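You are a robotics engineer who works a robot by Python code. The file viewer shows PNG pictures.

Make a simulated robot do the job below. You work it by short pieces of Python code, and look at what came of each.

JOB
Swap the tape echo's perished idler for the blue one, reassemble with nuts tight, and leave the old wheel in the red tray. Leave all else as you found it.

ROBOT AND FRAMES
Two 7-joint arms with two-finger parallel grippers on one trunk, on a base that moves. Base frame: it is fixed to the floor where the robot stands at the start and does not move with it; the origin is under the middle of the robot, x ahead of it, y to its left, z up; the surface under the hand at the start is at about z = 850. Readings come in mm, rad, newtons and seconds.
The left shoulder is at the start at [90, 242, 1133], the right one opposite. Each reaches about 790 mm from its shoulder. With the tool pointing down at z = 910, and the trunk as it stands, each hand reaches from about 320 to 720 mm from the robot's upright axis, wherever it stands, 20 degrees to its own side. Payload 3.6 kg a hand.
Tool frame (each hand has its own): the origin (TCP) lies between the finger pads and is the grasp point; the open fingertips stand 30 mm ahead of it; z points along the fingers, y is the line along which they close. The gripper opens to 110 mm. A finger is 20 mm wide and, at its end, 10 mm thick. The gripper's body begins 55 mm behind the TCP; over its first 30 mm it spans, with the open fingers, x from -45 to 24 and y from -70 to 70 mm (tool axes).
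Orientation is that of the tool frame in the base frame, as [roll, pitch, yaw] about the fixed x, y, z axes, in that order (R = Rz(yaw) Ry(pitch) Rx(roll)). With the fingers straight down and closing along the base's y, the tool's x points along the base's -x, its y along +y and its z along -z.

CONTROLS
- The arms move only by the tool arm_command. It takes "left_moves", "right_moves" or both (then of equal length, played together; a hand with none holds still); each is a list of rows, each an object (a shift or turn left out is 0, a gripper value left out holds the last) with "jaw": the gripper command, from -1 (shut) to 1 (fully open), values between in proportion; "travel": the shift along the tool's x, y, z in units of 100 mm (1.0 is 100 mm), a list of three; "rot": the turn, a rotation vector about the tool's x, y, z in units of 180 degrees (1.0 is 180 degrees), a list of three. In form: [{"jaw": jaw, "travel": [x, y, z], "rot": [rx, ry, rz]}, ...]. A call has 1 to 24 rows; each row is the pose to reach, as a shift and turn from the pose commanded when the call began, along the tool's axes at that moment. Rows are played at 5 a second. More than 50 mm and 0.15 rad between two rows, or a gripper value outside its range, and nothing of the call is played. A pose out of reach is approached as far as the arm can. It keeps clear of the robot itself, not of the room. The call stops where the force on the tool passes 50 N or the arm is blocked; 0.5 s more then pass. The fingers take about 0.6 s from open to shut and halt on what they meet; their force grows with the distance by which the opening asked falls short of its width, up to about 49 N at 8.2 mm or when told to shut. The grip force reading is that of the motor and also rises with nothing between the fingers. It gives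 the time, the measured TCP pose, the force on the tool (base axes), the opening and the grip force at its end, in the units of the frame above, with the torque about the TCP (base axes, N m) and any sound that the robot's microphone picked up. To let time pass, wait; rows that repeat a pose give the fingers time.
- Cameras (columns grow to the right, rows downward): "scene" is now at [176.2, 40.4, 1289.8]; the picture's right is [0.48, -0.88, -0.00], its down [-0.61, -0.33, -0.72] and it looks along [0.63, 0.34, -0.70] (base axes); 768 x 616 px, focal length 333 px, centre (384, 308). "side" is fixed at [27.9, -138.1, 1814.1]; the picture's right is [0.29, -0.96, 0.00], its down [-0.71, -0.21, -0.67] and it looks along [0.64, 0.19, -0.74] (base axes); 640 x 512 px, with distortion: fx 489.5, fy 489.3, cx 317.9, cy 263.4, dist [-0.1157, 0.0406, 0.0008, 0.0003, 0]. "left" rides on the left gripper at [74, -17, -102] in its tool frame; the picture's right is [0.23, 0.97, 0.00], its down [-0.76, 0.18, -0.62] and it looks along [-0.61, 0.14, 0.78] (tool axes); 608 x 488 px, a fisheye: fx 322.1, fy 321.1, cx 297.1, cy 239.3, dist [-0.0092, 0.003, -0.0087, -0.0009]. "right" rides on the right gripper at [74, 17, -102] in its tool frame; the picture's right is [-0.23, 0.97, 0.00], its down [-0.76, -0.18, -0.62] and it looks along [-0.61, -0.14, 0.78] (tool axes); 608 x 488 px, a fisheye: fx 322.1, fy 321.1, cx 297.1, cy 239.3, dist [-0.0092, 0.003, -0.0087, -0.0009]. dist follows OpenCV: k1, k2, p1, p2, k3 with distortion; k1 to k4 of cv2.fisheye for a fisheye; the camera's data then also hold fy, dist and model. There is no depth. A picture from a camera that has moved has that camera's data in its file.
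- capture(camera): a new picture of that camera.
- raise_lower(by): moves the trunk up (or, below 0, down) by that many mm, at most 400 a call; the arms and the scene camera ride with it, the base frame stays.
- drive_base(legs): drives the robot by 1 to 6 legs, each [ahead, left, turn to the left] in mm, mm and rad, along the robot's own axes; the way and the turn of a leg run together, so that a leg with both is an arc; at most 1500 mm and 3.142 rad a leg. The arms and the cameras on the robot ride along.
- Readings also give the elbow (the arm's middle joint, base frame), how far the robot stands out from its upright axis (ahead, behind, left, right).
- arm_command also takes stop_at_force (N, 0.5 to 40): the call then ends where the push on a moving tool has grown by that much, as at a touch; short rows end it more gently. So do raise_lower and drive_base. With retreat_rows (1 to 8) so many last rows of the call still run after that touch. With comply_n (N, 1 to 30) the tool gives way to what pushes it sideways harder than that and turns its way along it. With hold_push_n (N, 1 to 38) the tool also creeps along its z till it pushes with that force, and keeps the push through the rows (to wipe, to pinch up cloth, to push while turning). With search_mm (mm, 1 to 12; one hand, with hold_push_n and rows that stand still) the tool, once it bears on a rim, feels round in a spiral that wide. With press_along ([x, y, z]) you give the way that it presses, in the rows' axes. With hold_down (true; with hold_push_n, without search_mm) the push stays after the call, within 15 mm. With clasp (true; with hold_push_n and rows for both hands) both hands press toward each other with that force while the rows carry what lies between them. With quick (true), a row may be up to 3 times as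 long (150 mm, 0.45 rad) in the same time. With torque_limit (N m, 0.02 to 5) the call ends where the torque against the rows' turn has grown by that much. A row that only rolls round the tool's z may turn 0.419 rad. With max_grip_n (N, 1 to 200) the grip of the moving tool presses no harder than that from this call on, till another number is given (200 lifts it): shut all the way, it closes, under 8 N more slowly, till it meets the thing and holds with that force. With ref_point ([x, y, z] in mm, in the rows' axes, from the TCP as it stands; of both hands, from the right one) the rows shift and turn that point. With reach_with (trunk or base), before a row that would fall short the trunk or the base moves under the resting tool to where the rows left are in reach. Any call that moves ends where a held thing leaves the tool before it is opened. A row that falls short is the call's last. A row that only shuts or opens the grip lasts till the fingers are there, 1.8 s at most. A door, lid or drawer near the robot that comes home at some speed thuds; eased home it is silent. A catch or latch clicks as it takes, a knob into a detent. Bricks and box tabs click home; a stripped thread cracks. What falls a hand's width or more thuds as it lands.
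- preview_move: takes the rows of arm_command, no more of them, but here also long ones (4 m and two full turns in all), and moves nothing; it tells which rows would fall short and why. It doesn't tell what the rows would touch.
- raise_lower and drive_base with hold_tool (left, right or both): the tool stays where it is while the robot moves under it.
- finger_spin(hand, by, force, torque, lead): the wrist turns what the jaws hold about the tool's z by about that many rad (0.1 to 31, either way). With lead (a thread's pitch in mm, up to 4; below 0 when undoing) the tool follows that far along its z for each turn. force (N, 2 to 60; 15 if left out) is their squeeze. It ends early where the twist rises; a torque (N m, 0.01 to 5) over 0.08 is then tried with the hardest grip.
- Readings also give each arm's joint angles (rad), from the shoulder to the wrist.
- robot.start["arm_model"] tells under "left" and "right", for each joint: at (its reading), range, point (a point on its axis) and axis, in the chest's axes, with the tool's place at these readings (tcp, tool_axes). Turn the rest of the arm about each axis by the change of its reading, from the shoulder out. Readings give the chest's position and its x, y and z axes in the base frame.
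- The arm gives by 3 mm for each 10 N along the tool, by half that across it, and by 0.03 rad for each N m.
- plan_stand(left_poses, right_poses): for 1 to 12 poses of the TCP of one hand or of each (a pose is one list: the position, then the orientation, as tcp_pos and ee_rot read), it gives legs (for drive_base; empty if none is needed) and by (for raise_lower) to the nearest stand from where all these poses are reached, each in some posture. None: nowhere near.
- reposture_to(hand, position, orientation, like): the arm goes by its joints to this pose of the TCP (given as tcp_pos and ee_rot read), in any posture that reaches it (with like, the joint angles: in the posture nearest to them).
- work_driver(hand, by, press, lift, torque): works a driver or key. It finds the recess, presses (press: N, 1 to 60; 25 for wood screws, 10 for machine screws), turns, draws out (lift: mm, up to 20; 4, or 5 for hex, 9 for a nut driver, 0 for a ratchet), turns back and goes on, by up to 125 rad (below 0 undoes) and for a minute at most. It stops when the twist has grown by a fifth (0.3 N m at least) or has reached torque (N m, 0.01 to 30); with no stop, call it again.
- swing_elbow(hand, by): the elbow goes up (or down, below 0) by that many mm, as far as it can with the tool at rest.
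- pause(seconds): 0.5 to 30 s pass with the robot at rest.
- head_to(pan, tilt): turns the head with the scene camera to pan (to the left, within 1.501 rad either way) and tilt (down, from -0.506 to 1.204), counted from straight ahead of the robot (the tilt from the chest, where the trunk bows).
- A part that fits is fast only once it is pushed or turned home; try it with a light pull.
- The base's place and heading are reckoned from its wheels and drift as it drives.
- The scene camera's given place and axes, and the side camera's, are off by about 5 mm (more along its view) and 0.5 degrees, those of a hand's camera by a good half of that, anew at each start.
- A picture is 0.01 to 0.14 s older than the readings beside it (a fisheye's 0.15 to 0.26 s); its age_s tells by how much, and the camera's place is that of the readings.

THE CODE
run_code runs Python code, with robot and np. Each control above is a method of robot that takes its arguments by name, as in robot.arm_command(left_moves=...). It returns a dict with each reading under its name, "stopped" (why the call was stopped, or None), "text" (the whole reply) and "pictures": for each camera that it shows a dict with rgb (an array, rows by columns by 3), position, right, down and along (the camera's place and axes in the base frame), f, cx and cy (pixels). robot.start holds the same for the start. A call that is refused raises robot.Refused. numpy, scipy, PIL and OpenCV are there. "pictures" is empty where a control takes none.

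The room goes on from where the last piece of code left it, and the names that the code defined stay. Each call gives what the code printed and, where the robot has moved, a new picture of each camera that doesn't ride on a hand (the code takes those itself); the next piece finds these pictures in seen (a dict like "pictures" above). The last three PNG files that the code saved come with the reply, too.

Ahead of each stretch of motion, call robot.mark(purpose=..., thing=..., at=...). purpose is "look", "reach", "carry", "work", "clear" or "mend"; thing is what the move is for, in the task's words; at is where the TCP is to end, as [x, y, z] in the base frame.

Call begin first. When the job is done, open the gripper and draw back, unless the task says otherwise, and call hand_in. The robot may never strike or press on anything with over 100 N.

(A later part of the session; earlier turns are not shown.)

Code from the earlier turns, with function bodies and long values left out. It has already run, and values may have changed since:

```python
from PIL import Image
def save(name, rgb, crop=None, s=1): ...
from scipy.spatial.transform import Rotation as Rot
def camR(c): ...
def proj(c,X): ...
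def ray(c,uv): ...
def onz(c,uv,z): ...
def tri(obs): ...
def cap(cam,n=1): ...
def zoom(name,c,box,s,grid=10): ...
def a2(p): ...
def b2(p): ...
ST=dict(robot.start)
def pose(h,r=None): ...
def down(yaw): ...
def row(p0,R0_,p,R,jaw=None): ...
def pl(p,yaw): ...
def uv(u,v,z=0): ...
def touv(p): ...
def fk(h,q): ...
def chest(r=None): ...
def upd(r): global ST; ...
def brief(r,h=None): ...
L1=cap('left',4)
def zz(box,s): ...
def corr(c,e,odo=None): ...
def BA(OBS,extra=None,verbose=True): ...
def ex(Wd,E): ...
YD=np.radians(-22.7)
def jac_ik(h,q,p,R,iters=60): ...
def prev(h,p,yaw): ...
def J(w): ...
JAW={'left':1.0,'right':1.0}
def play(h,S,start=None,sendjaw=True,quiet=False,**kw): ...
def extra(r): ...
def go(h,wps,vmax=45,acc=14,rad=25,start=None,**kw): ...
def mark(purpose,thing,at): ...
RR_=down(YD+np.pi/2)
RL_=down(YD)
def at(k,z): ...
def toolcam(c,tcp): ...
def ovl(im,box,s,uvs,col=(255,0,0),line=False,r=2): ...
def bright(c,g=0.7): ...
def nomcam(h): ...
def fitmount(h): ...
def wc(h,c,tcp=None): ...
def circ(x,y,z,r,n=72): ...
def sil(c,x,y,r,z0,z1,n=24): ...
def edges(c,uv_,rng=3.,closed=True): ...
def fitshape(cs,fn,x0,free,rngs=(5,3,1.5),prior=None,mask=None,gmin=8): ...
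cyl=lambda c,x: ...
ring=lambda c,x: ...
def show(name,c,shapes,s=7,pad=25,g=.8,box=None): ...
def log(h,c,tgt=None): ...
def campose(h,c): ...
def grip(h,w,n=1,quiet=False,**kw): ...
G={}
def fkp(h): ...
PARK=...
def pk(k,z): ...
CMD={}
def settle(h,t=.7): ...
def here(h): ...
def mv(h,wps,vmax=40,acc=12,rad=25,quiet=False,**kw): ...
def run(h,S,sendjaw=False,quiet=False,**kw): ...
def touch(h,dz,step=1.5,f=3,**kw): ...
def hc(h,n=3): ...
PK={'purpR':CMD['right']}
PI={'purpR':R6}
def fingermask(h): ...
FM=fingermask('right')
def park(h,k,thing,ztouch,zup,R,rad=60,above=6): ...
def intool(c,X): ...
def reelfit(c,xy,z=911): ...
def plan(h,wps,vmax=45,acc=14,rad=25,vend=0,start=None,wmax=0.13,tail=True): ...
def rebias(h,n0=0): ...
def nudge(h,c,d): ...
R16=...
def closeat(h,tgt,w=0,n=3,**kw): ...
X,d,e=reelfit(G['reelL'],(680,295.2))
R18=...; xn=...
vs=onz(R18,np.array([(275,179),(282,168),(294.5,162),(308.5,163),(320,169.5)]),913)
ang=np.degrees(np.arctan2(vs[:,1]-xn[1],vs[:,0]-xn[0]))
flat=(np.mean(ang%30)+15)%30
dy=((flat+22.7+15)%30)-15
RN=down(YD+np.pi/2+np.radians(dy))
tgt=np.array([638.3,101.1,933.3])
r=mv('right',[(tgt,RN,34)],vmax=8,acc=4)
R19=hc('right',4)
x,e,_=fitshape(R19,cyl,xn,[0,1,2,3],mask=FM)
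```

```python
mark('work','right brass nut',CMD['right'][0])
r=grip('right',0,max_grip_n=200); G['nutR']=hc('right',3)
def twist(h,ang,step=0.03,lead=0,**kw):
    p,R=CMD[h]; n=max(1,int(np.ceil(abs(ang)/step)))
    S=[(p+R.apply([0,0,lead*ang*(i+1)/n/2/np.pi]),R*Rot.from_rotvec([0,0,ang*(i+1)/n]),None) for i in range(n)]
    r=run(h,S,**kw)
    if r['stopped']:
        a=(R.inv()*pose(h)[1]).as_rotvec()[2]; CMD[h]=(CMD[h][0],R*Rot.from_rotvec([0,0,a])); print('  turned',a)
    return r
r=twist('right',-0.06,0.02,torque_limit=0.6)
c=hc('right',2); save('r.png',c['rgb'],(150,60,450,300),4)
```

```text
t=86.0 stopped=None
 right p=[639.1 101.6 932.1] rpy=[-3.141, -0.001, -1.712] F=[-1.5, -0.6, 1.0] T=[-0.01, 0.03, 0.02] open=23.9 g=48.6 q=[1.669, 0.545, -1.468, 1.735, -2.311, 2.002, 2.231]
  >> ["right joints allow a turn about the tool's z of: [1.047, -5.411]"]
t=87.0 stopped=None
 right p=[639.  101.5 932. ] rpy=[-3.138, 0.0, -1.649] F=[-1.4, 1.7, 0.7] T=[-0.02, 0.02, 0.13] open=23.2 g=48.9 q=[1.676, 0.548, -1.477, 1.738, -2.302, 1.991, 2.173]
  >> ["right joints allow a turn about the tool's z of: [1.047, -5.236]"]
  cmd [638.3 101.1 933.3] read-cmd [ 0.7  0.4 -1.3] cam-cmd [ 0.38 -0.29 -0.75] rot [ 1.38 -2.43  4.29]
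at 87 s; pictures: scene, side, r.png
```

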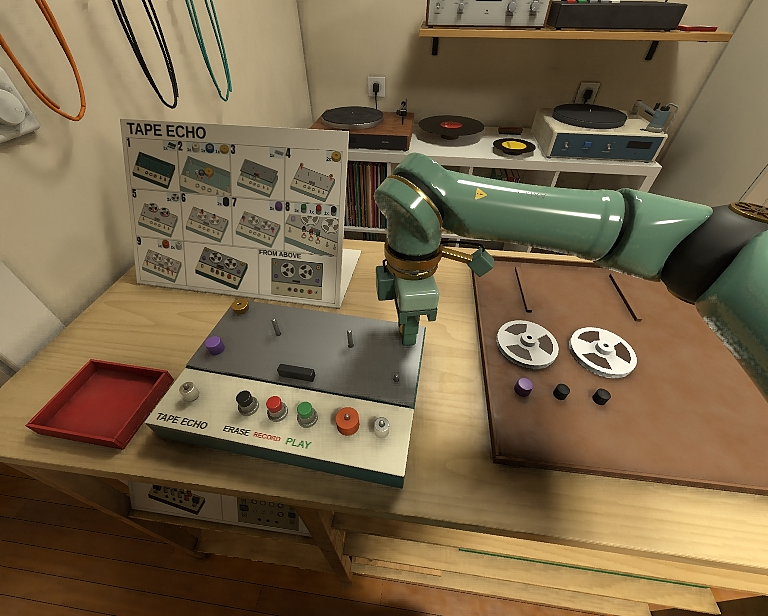

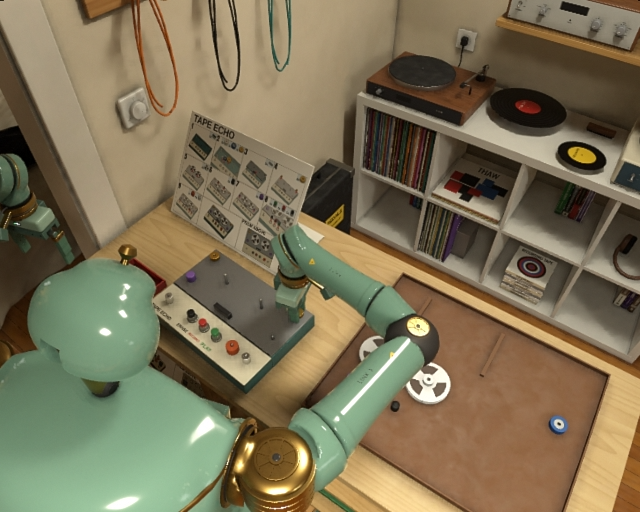

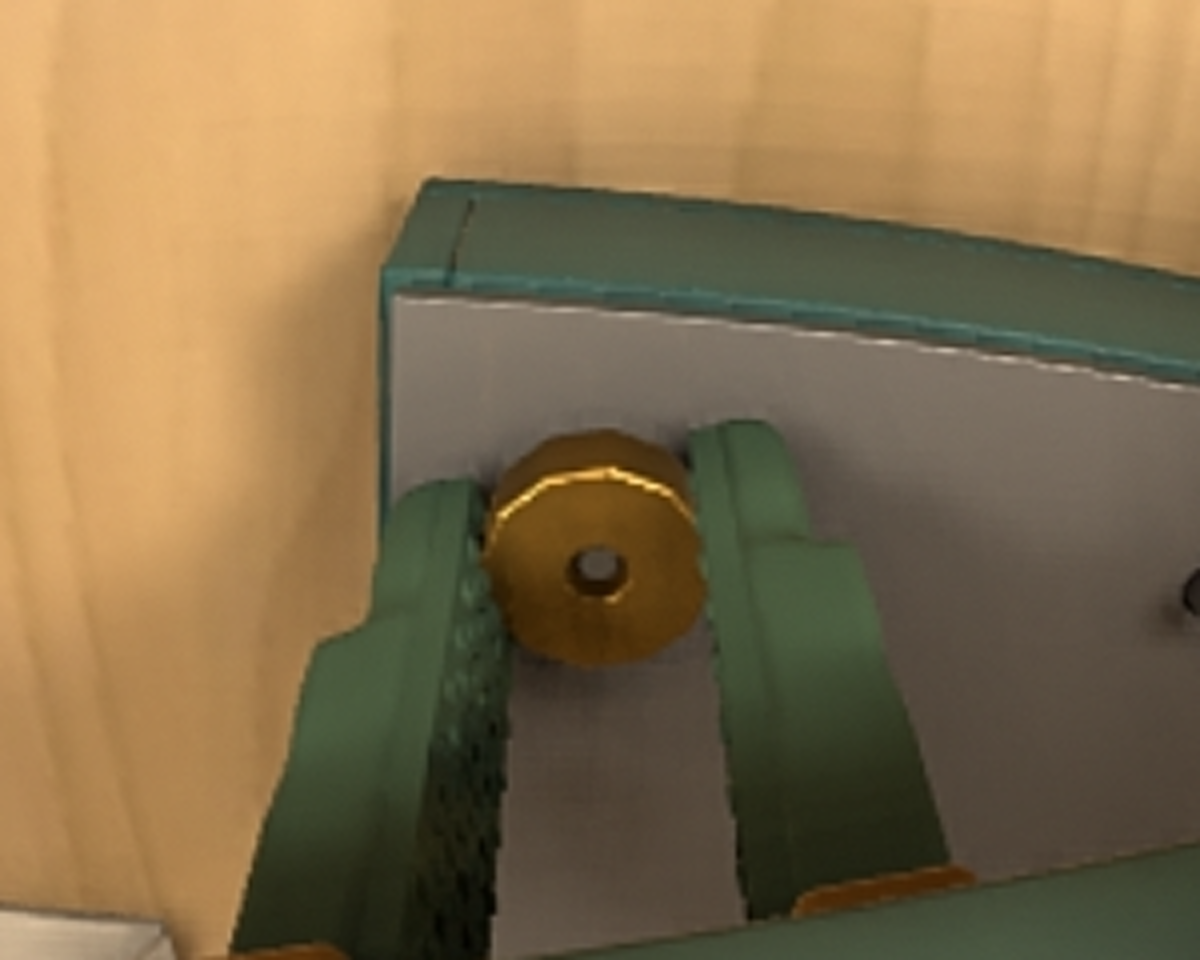

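```python
def vtx(c,xy,z,r0=12.6):
    a=np.linspace(0,2*np.pi,240,endpoint=False); X=np.c_[xy[0]+r0*np.cos(a),xy[1]+r0*np.sin(a),np.full(240,z)]
    u=proj(c,X); e,n,g=edges(c,u,2.); P_=onz(c,e,z); rr=np.hypot(P_[:,0]-xy[0],P_[:,1]-xy[1]); aa=np.arctan2(P_[:,1]-xy[1],P_[:,0]-xy[0]); w=(g>6)*FM(c,e)*(np.abs(rr-r0)<1)
    M=np.c_[np.cos(12*aa),np.sin(12*aa),np.ones(240),np.cos(aa),np.sin(aa),np.cos(2*aa),np.sin(2*aa),np.cos(3*aa),np.sin(3*aa)]*w[:,None]; k=np.linalg.lstsq(M,rr*w,rcond=None)[0]
    return np.degrees(np.arctan2(k[1],k[0]))/12%30,np.hypot(k[0],k[1])
for cc in (R18,R19,G['nutR'],c): print(vtx(cc,(638.6,101.0),913))
r=twist('right',-0.1,0.025,torque_limit=0.5)
c=hc('right',3); print(vtx(c,(638.6,101.0),913)); save('r.png',c['rgb'],(150,60,450,300),4)
```

```text
(np.float64(8.5309874465546), np.float64(0.16375851216414783))
(np.float64(8.796478887596539), np.float64(0.15656466934275848))
(np.float64(8.910903575284303), np.float64(0.11191858582451301))
(np.float64(8.727483841974951), np.float64(0.057729031908071944))
t=88.2 stopped=None
 right p=[639.  101.4 932.1] rpy=[-3.14, 0.001, -1.557] F=[-1.3, -0.2, 0.0] T=[0.04, 0.19, -0.08] open=23.0 g=48.9 q=[1.686, 0.548, -1.491, 1.737, -2.286, 1.979, 2.089]
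  >> ["right joints allow a turn about the tool's z of: [1.222, -5.236]"]
  cmd [638.3 101.1 933.3] read-cmd [ 0.7  0.3 -1.2] cam-cmd [ 0.56 -0.55 -1.98] rot [-1.36 -0.92 -5.53]
(np.float64(13.817390483660995), np.float64(0.08343869098644961))
at 88 s; pictures: scene, side, r.png
```

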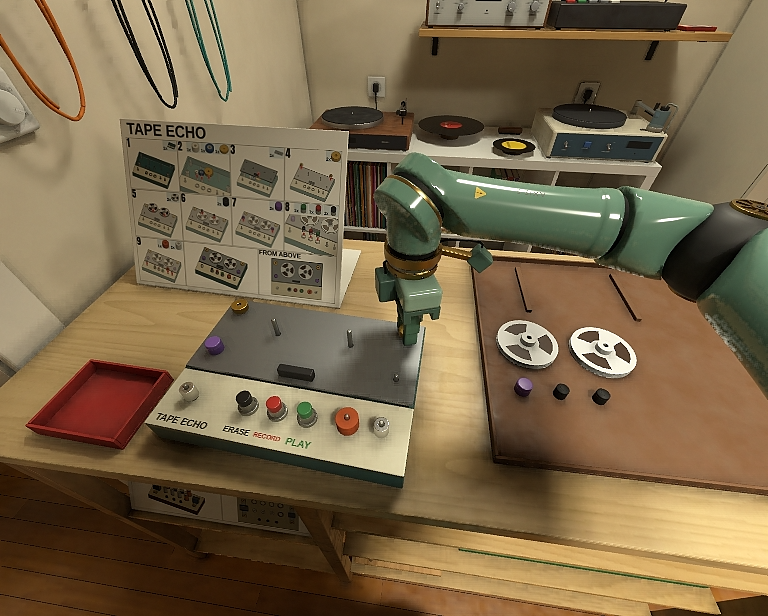

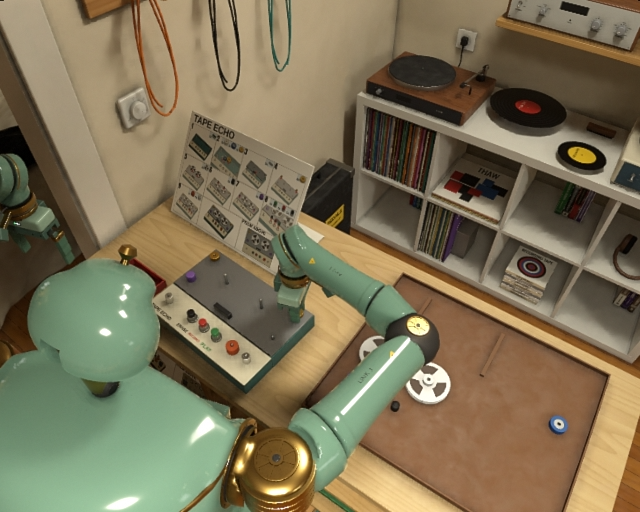

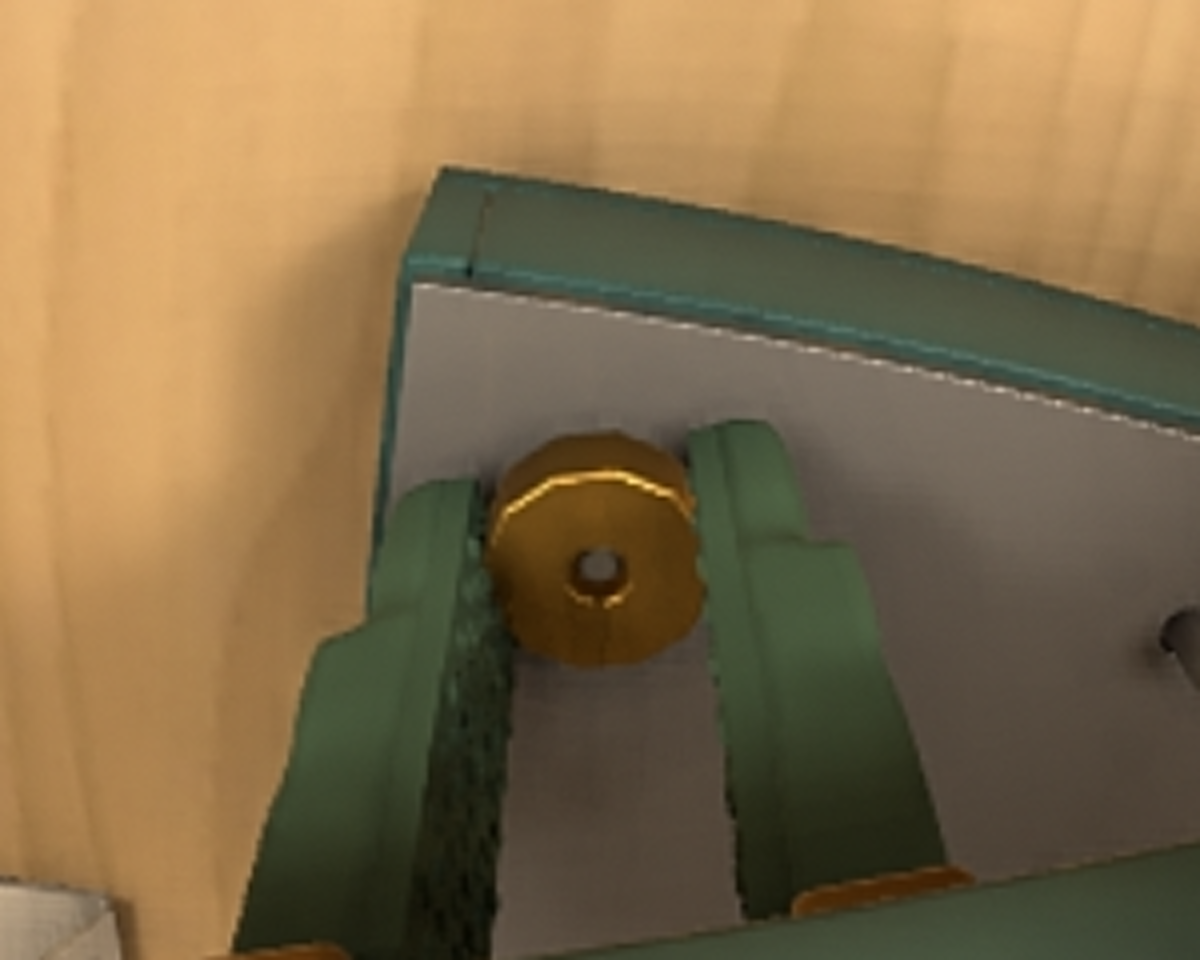

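```python
def resync(h):
    settle(h); pc,Rc=here(h); p2,R2_=pose(h); CMD[h]=(.5*pc+.5*p2, R2_*Rot.from_rotvec(.5*(R2_.inv()*Rc).as_rotvec())); JAW[h]=J(ST[h+'_opening']); return CMD[h]
def spin(h,**kw):
    r=upd(robot.finger_spin(hand=h,**kw)); brief(r,h); extra(r); print({k:v for k,v in r.items() if not k.startswith(('left','right','chest','text','pict','trunk','robot','stands','head'))}); resync(h); return r
def nutfit(c,xy,z=913,r0=12.62,hh=9.3):
    fn=lambda c,x: sil(c,x[0],x[1],r0,x[2]-hh,x[2])
    x,e,_=fitshape(c,fn,[*xy,z],[0,1,2],mask=FM,rngs=(6,4,2,1.5)); return x,intool(c,x),e
for cc in (R18,R19): print(nutfit(cc,(638.6,101)))
r=spin('right',by=-6.28,lead=-1.0,force=20,torque=0.4)
R20=hc('right',4); print(nutfit(R20,(638.6,101),914)); save('r.png',R20['rgb'],(150,60,450,300),4)
```

```text
(array([638.44, 101.15, 913.15]), array([-0.3 ,  0.38, 35.96]), 0.2657945807494551)
(array([638.86, 101.13, 912.51]), array([ 0.27,  0.21, 19.52]), 0.22498832414153616)
t=109.7 stopped=None
 right p=[637.5 101.2 934.5] rpy=[-3.137, -0.005, 1.583] F=[-0.6, -0.8, -0.8] T=[0.02, 0.01, 0.02] open=37.2 g=0.1 q=[1.958, 0.527, -1.845, 1.735, -1.92, 1.637, -0.906]
  >> ['fingers rolled: -6.283', 'strokes: 3']
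{'stopped': None, 't': 109.7, 'fingers rolled': -6.283, 'strokes': 3}
(array([639.03, 101.64, 914.58]), array([-0.35,  0.5 , 19.42]), 0.3126190574176072)
at 110 s; pictures: scene, side, r.png
```

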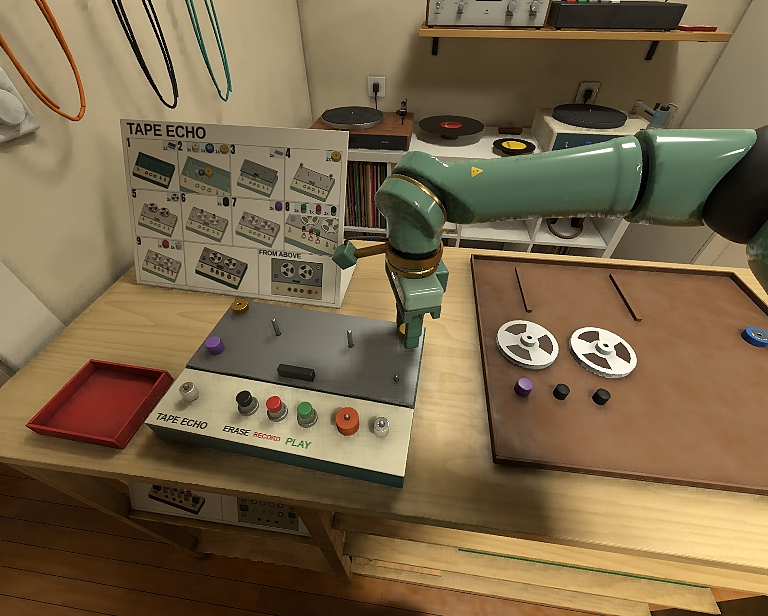

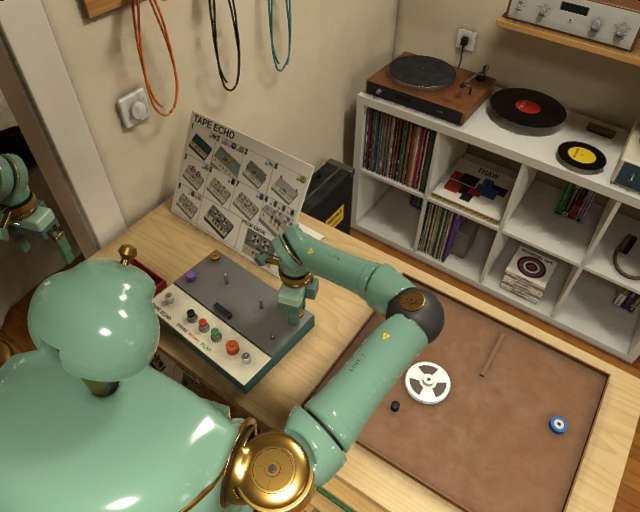

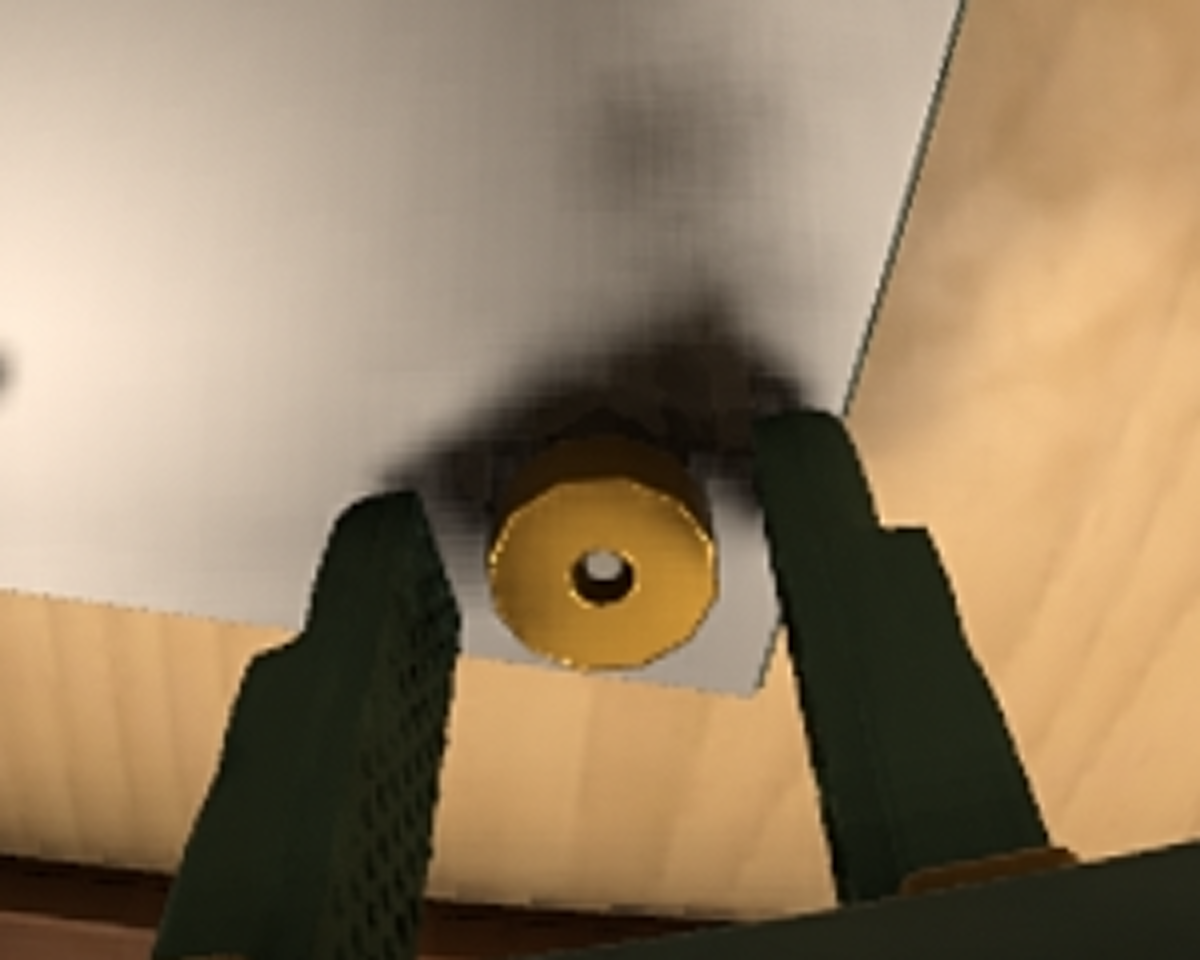

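```python
r=spin('right',by=-31,lead=-1.0,force=15)
R21=hc('right',4); print(nutfit(R21,(638.6,101),R21['tcp'][0][2]-19.5)); save('r.png',R21['rgb'],(150,60,450,300),4)
```

```text
t=178.1 stopped=None
 right p=[637.8 101.  935.9] rpy=[-3.141, -0.016, -2.933] F=[-0.1, 0.3, -0.1] T=[-0.01, 0.02, -0.01] open=37.4 g=0.1 q=[2.053, 0.492, -1.965, 1.723, -1.792, 1.543, -2.66]
  >> ['fingers rolled: -17.453', 'strokes: 7']
{'stopped': None, 't': 178.1, 'fingers rolled': -17.453, 'strokes': 7}
(array([638.57, 101.63, 915.44]), array([-0.88, -0.52, 20.09]), 0.28195919339606257)
at 178 s; pictures: scene, side, r.png
```

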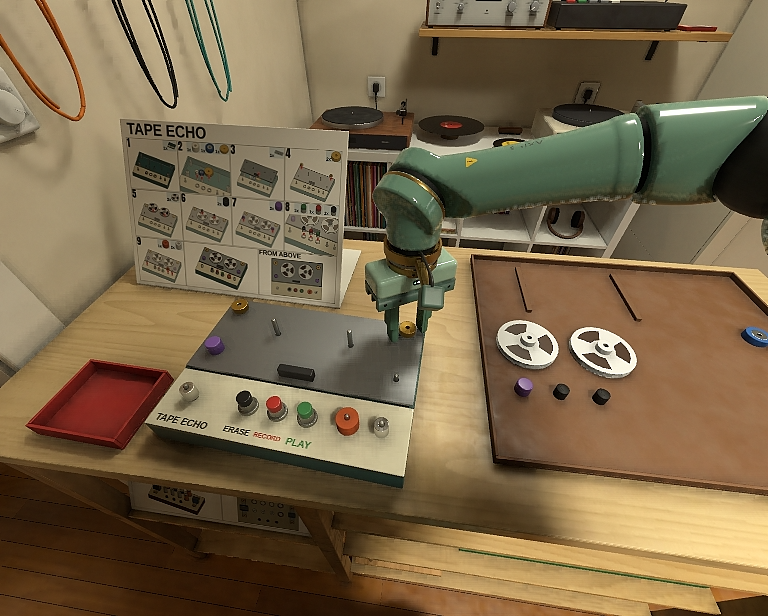

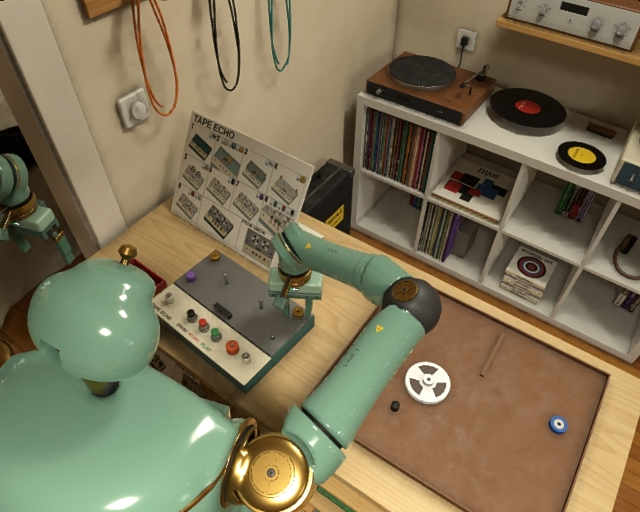

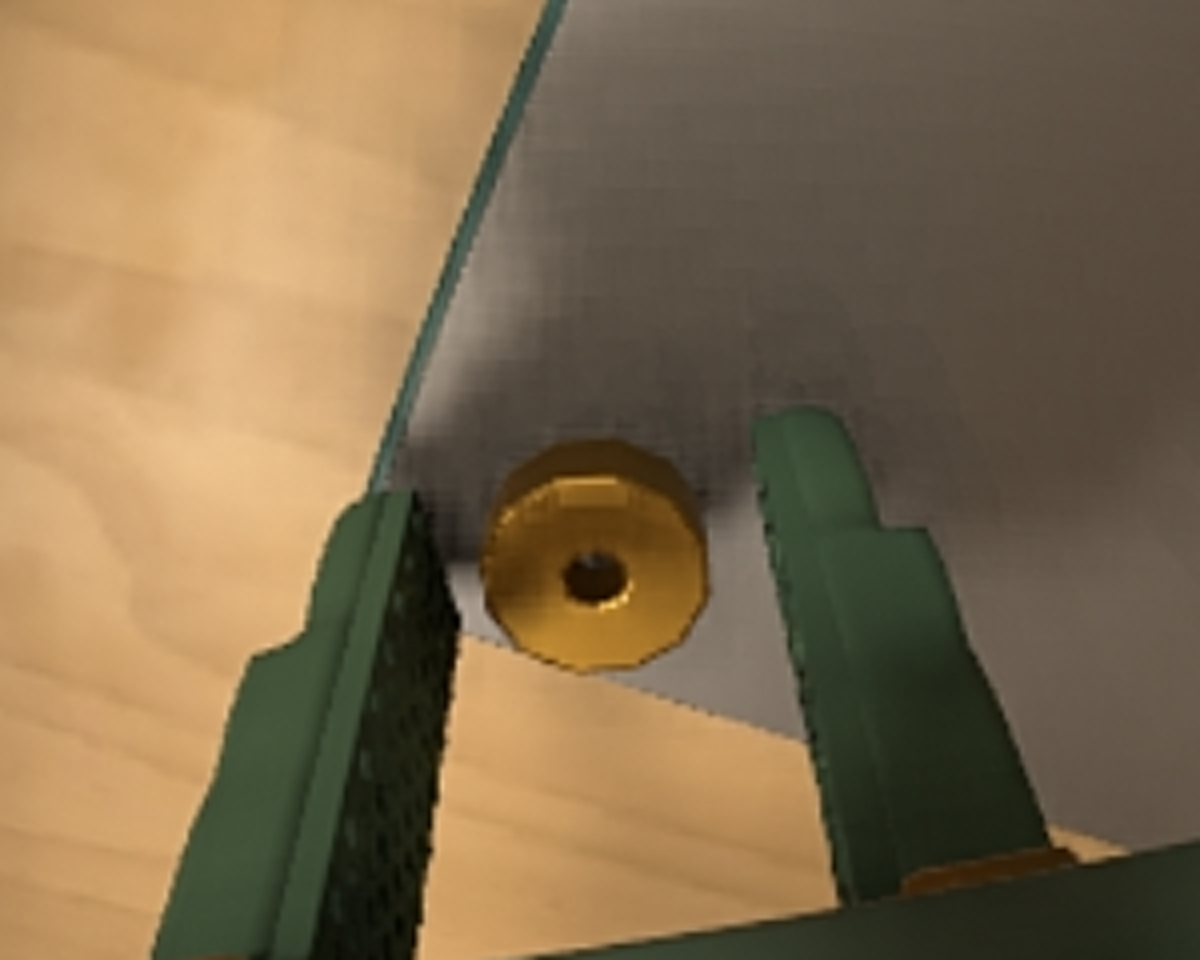

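```python
print(r['text'])
r=spin('right',by=-31,lead=-1.0,force=15)
R22=hc('right',4); print(nutfit(R22,(638.6,101),R22['tcp'][0][2]-19.5)); save('r.png',R22['rgb'],(150,60,450,300),4)
```

```text
t: 178.1
left_tcp_pos: [530.3, 637.5, 1081.6]
left_ee_rot: [3.142, 0.0, 3.14]
left_ft_force: [0.2, -0.1, -0.6]
left_mean force: [-0.13, 0.03, -0.1]
left_torque: [0.0, 0.03, 0.0]
left_opening: 109.8
left_grip_force: 0.1
left_joint angles: [1.88, 1.396, -1.22, 1.984, 2.864, -2.618, 1.716]
left_elbow: [303.9, 769.0, 1151.9]
right_tcp_pos: [637.8, 101.0, 935.9]
right_ee_rot: [-3.141, -0.016, -2.933]
right_ft_force: [-0.1, 0.3, -0.1]
right_mean force: [-0.06, -0.29, 0.28]
right_torque: [-0.01, 0.02, -0.01]
right_opening: 37.4
right_grip_force: 0.1
right_joint angles: [2.053, 0.492, -1.965, 1.723, -1.792, 1.543, -2.66]
right_elbow: [501.7, -138.6, 1203.2]
trunk travel left (down, up): [-249.0, 514.0]
robot x, y, heading: [134.4, 225.9, -0.002]
stands out: [568.0, 301.0, 611.0, 437.0]
chest position: [203.3, 227.5, 1136.0]
chest axes: [[0.9803, -0.0024, -0.1975], [0.0024, 1.0, -0.0001], [0.1975, -0.0004, 0.9803]]
head pan, tilt: [-0.202, 0.782]
fingers rolled: -17.453
strokes: 7
t=206.9 stopped=it has come off its thread and is still held
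 right p=[638.6 101.3 942.4] rpy=[-3.135, -0.014, -2.929] F=[-0.6, -0.4, -0.3] T=[0.04, 0.0, -0.03] open=23.5 g=13.7 q=[2.07, 0.49, -1.965, 1.719, -1.785, 1.553, -2.67]
  >> ['fingers rolled: -6.283', 'strokes: 3', 'stopped: it has come off its thread and is still held']
{'stopped': 'it has come off its thread and is still held', 't': 206.9, 'fingers rolled': -6.283, 'strokes': 3}
(array([639.29, 101.21, 920.44]), array([-0.82, -0.12, 22.26]), 0.3493163316837169)
at 207 s; pictures: scene, side, r.png
```

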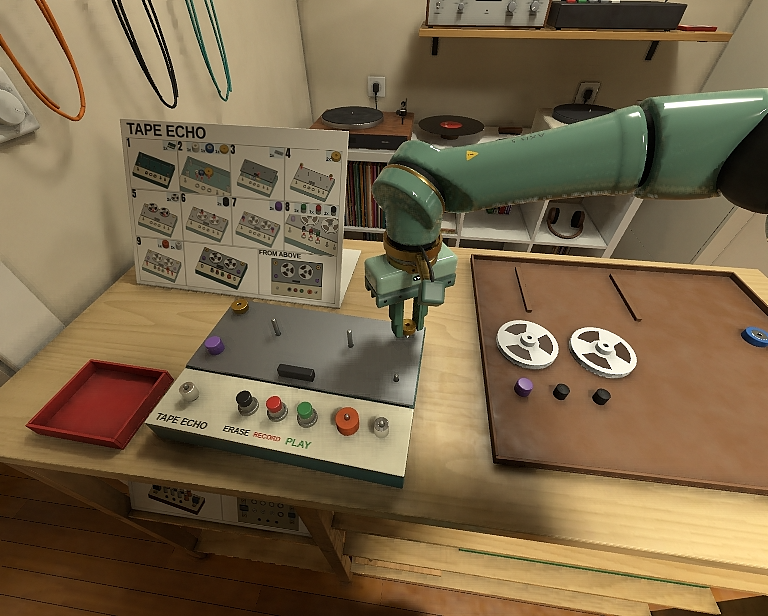

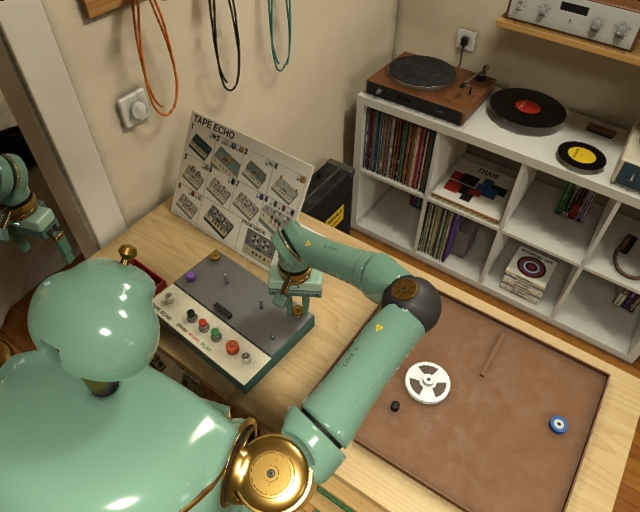

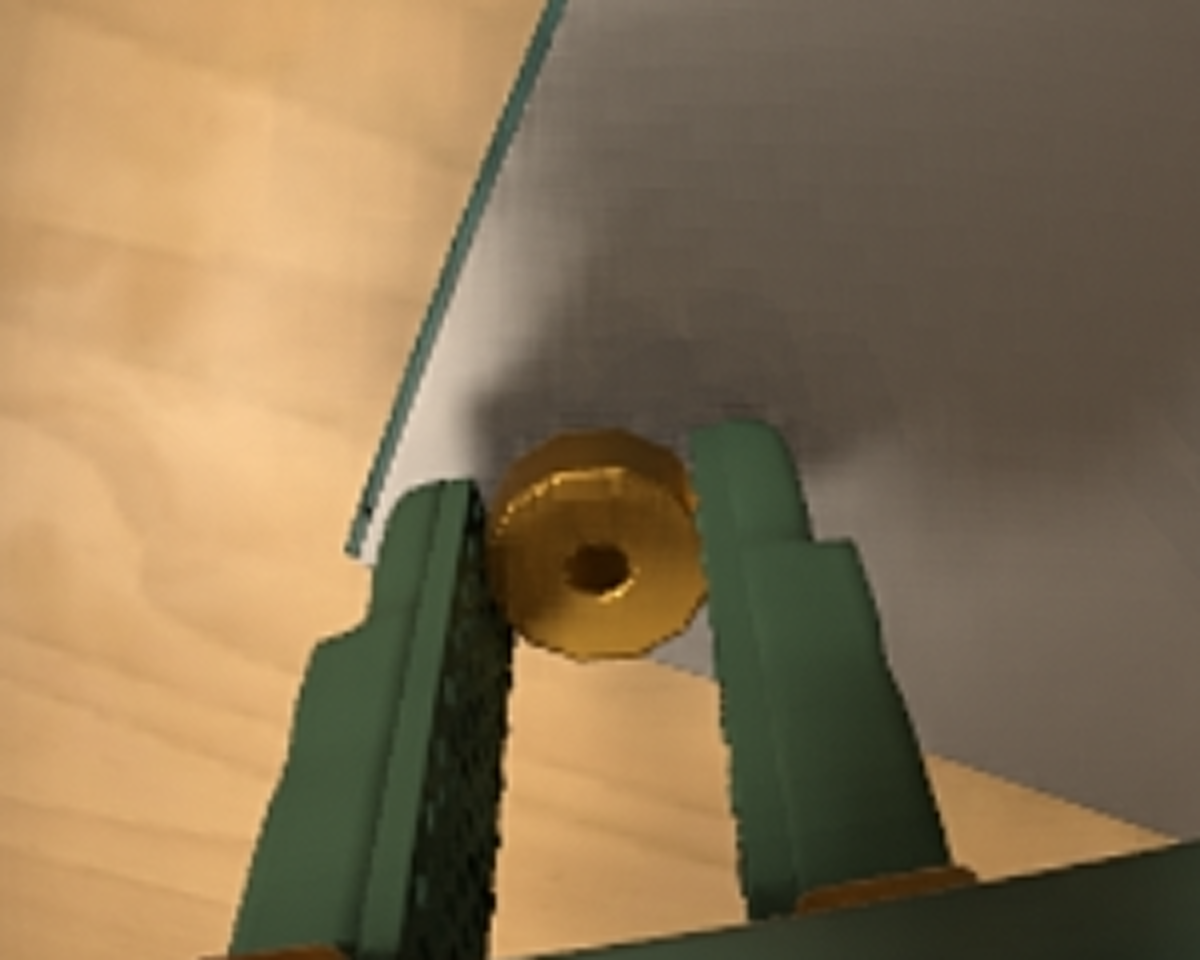

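```python
G['nutR_off']=R22
p,R=CMD['right']; mark('carry','right brass nut',pk('nutR',892))
r=mv('right',[(p+[0,0,28],)],vmax=8,acc=3,stop_at_force=8)
R23=hc('right',4); save('r.png',R23['rgb'],(150,60,450,300),4); S4=cap('scene',5); zoom('a.png',S4,(370,280,440,360),10)
print(nutfit(R23,(638.6,101),R23['tcp'][0][2]-22))
```

```text
t=208.9 stopped=None
 right p=[639.4 101.5 973.2] rpy=[-3.135, -0.016, -2.929] F=[0.2, 0.7, -1.4] T=[0.01, -0.03, -0.01] open=22.7 g=47.4 q=[2.124, 0.492, -1.95, 1.71, -1.751, 1.607, -2.714]
  >> ["right joints allow a turn about the tool's z of: [6.283, -0.175]"]
  cmd [638.76 101.33 970.71] read-cmd [0.64 0.17 2.49] cam-cmd [1.02 1.16 0.81] rot [ 0.12  2.69 -0.39]
(array([639.72, 101.82, 950.55]), array([-0.45, -0.09, 21.81]), 0.24074789133436797)
at 209 s; pictures: scene, side, r.png, a.png
```

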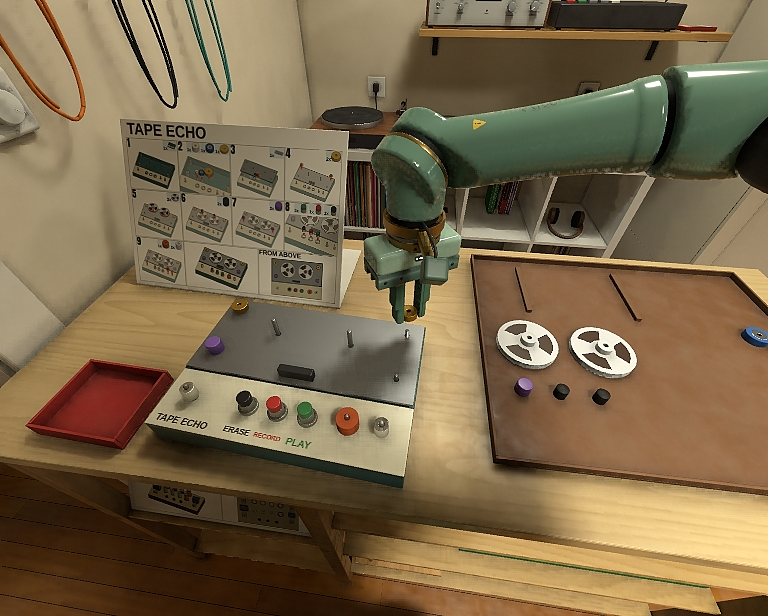

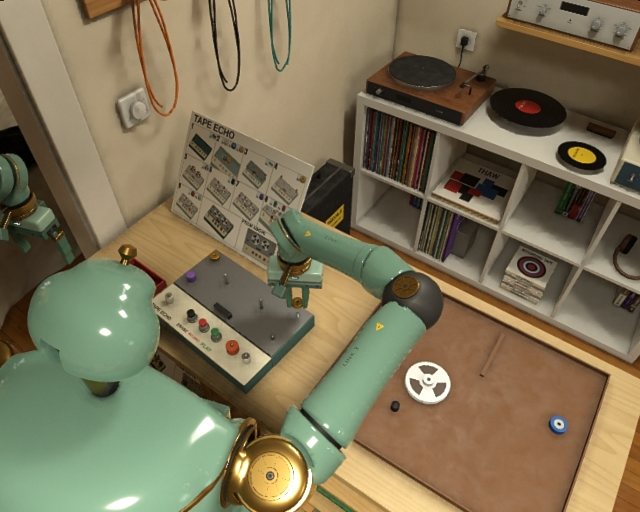

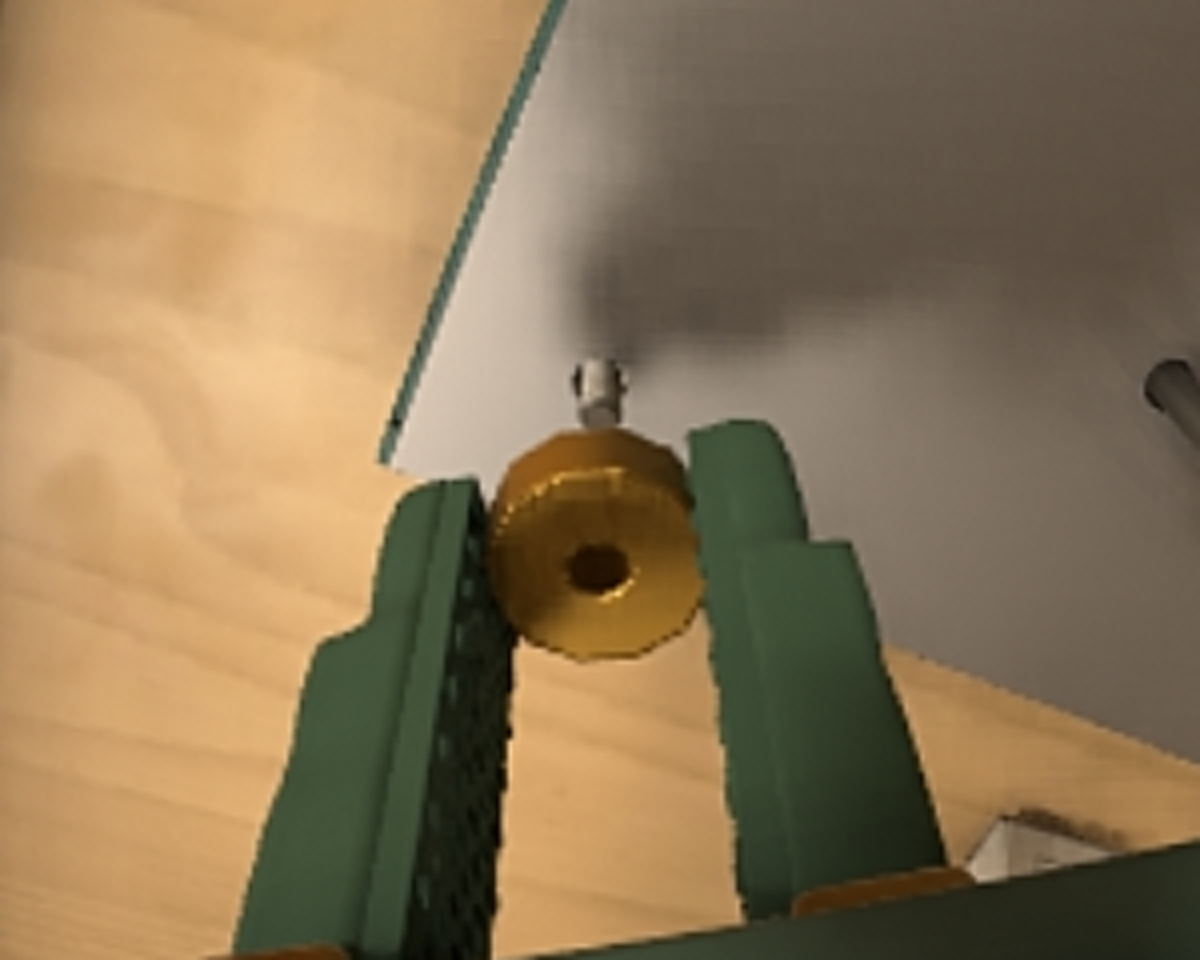

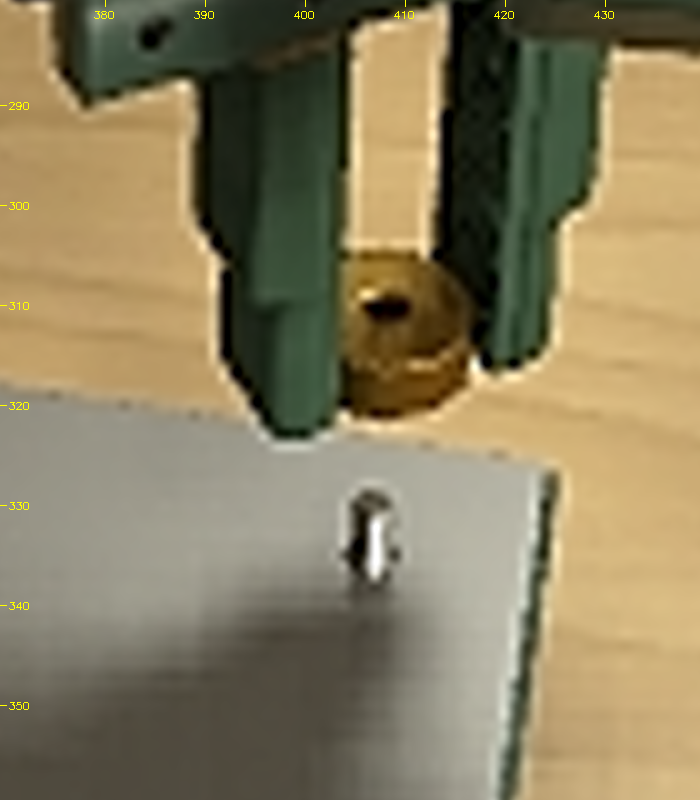

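```python
PARK['nutR']=uv(522,-45)
RNP=down(np.radians(222.3))
p,R=CMD['right']; mark('carry','right brass nut',pk('nutR',892))
S=plan('right',[(pk('nutR',968),RNP),(pk('nutR',899),)],45,14,50,start=CMD['right'],wmax=0.145); print(len(S))
print(robot.preview_move(right_moves=[row(*CMD['right'],s[0],s[1]) for s in S[:24]])['text'])
r=run('right',S)
if not r['stopped']:
    r=touch('right',-16); PK['nutR']=CMD['right']; PI['nutR']=hc('right',3); save('r.png',PI['nutR']['rgb'],(150,60,450,300),4); print(nutfit(PI['nutR'],PARK['nutR'][:2],CMD['right'][0][2]-22))
```

```text
25
every row is in reach
t=214.5 stopped=None
 right p=[ 478.  -216.5  900.3] rpy=[3.139, 0.007, 0.742] F=[0.1, 0.5, -0.1] T=[0.01, 0.02, -0.02] open=22.7 g=47.2 q=[2.196, 1.707, -2.096, 2.192, -2.264, 1.843, -0.826]
  >> ["right joints allow a turn about the tool's z of: [3.84, -2.094]"]
  cmd [ 477.41 -215.83  899.  ] read-cmd [ 0.59 -0.67  1.3 ] cam-cmd [ 3.11 -0.03 -0.21] rot [-5.81  2.74  1.33]
t=217.2 stopped=stopped in row 11 (right hand): the force on the tool changed by as much as was asked; the commanded pose now lies on the row's line, as far along as the tool got
 right p=[ 478.  -215.4  889.9] rpy=[3.141, 0.008, 0.743] F=[-1.1, -0.2, 1.4] T=[-0.03, 0.05, 0.01] open=22.7 g=47.5 q=[2.173, 1.702, -2.115, 2.187, -2.26, 1.794, -0.798]
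  >> ["right joints allow a turn about the tool's z of: [3.84, -2.094]", "stopped in row 11 (right hand): the force on the tool changed by as much as was asked; the commanded pose now lies on the row's line, as far along as the tool got"]
  cmd [ 477.41 -215.83  889.9 ] read-cmd [0.59 0.43 0.  ] cam-cmd [ 2.5  -0.03 -0.03] rot [-6.04  3.8   4.02]
(array([ 477.42, -216.49,  865.83]), array([-1.53, -0.43, 24.06]), 0.7802548553800593)
at 217 s; pictures: scene, side, r.png
```

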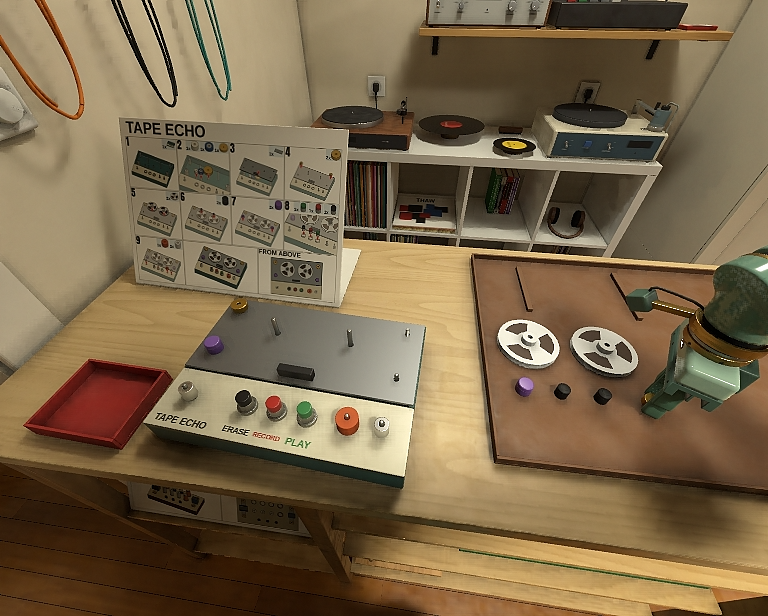

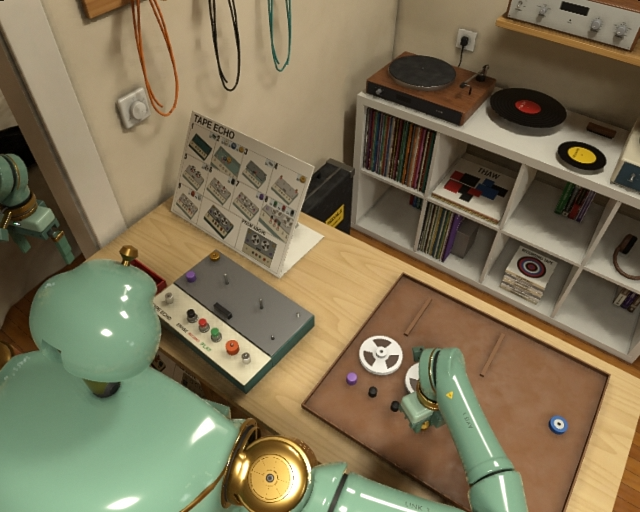

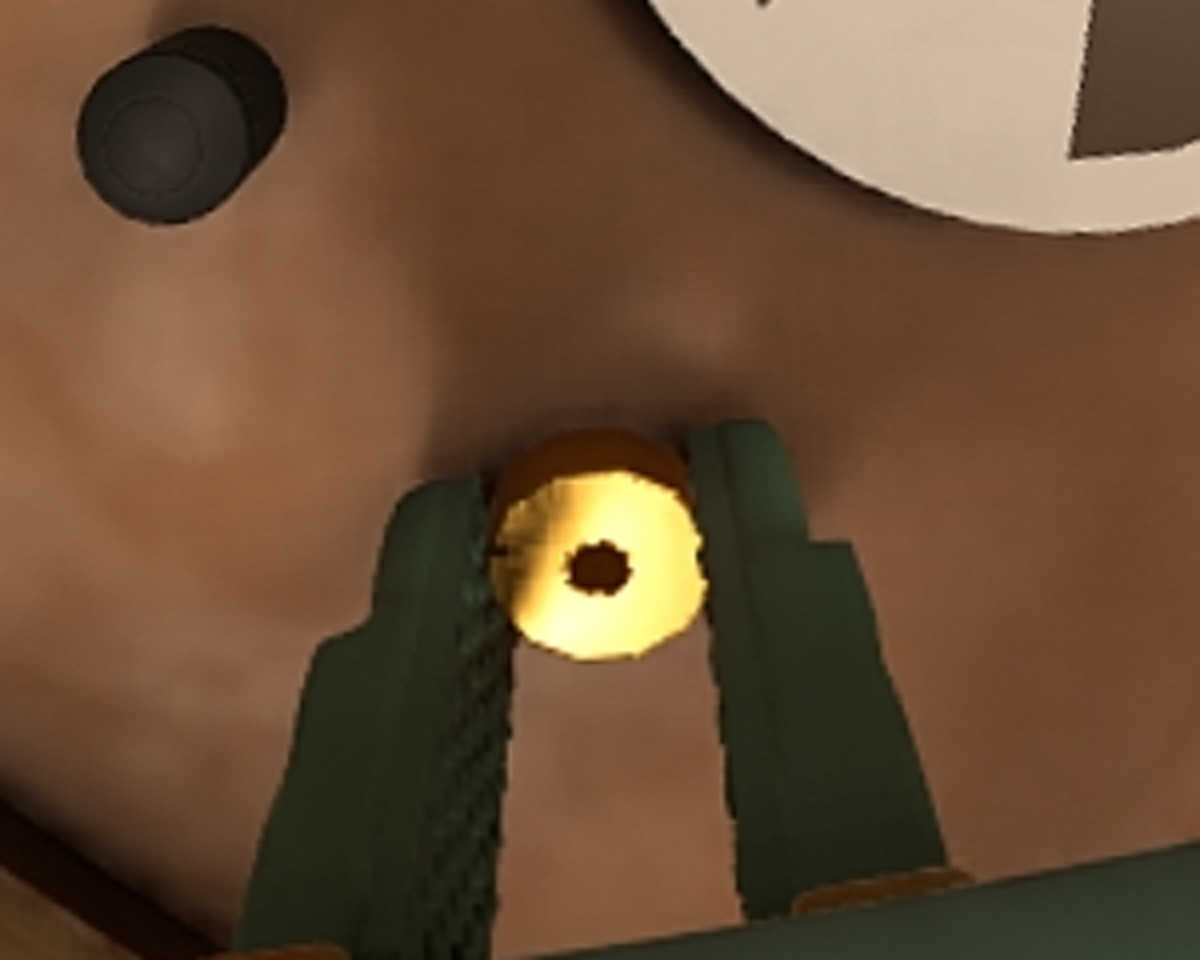

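```python
p,R=CMD['right']; mark('clear','right brass nut',p+[0,0,75]); grip('right',36,quiet=True)
r=mv('right',[(p+[0,0,75],)],vmax=30,acc=12,quiet=True); print(r['stopped'])
resync('left'); print(CMD['left'][0])
t=np.array([667.0,382.8,0]); mark('reach','left purple knob',t+[0,0,932])
S=plan('left',[(t+[0,0,1015],RL_,40),(t+[0,0,975],)],40,12,30,start=CMD['left'])
pv=robot.preview_move(left_moves=[row(*CMD['left'],s[0],s[1]) for s in S[:24]])['text']; print(pv)
if pv.startswith('every'):
    r=run('left',S,True)
    L2=hc('left',8); save('l.png',L2['rgb'],s=2)
    tc=nomcam('left'); ims=[]
    for c,o,boxes in [(L2,ST['left_opening'],[(205,150,275,220),(315,170,385,240)]),(L1,109.8,[(135,140,205,210),(375,185,445,255)])]:
        rowi=[]
        for b in boxes:
            im=zoom(None,bright(c),b,9)
            for sg in (1,-1): ovl(im,b,9,proj(tc,[[10,sg*o/2,0],[10,sg*o/2,30],[-10,sg*o/2,30],[-10,sg*o/2,0]]),line=True)
            rowi.append(im)
        ims.append(np.hstack(rowi))
    Image.fromarray(np.vstack(ims)).save('a.png')
```

```text
None
[ 530.08  637.29 1080.94]
every row is in reach
t=222.8 stopped=None
 left p=[666.8 383.3 972.9] rpy=[3.139, 0.001, 2.747] F=[0.7, -0.1, 0.4] T=[0.0, -0.02, -0.01] open=39.7 g=0.0 q=[1.667, 0.576, -1.309, 1.649, 2.286, -2.227, 1.454]
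  >> ["left joints allow a turn about the tool's z of: [4.887, -2.269]"]
  cmd [667.  382.8 975. ] read-cmd [-0.2  0.5 -2.1] cam-cmd [-0.85  0.87 -2.65] rot [ 0.18 -2.01  4.71]
at 223 s; pictures: scene, side, l.png, a.png
```

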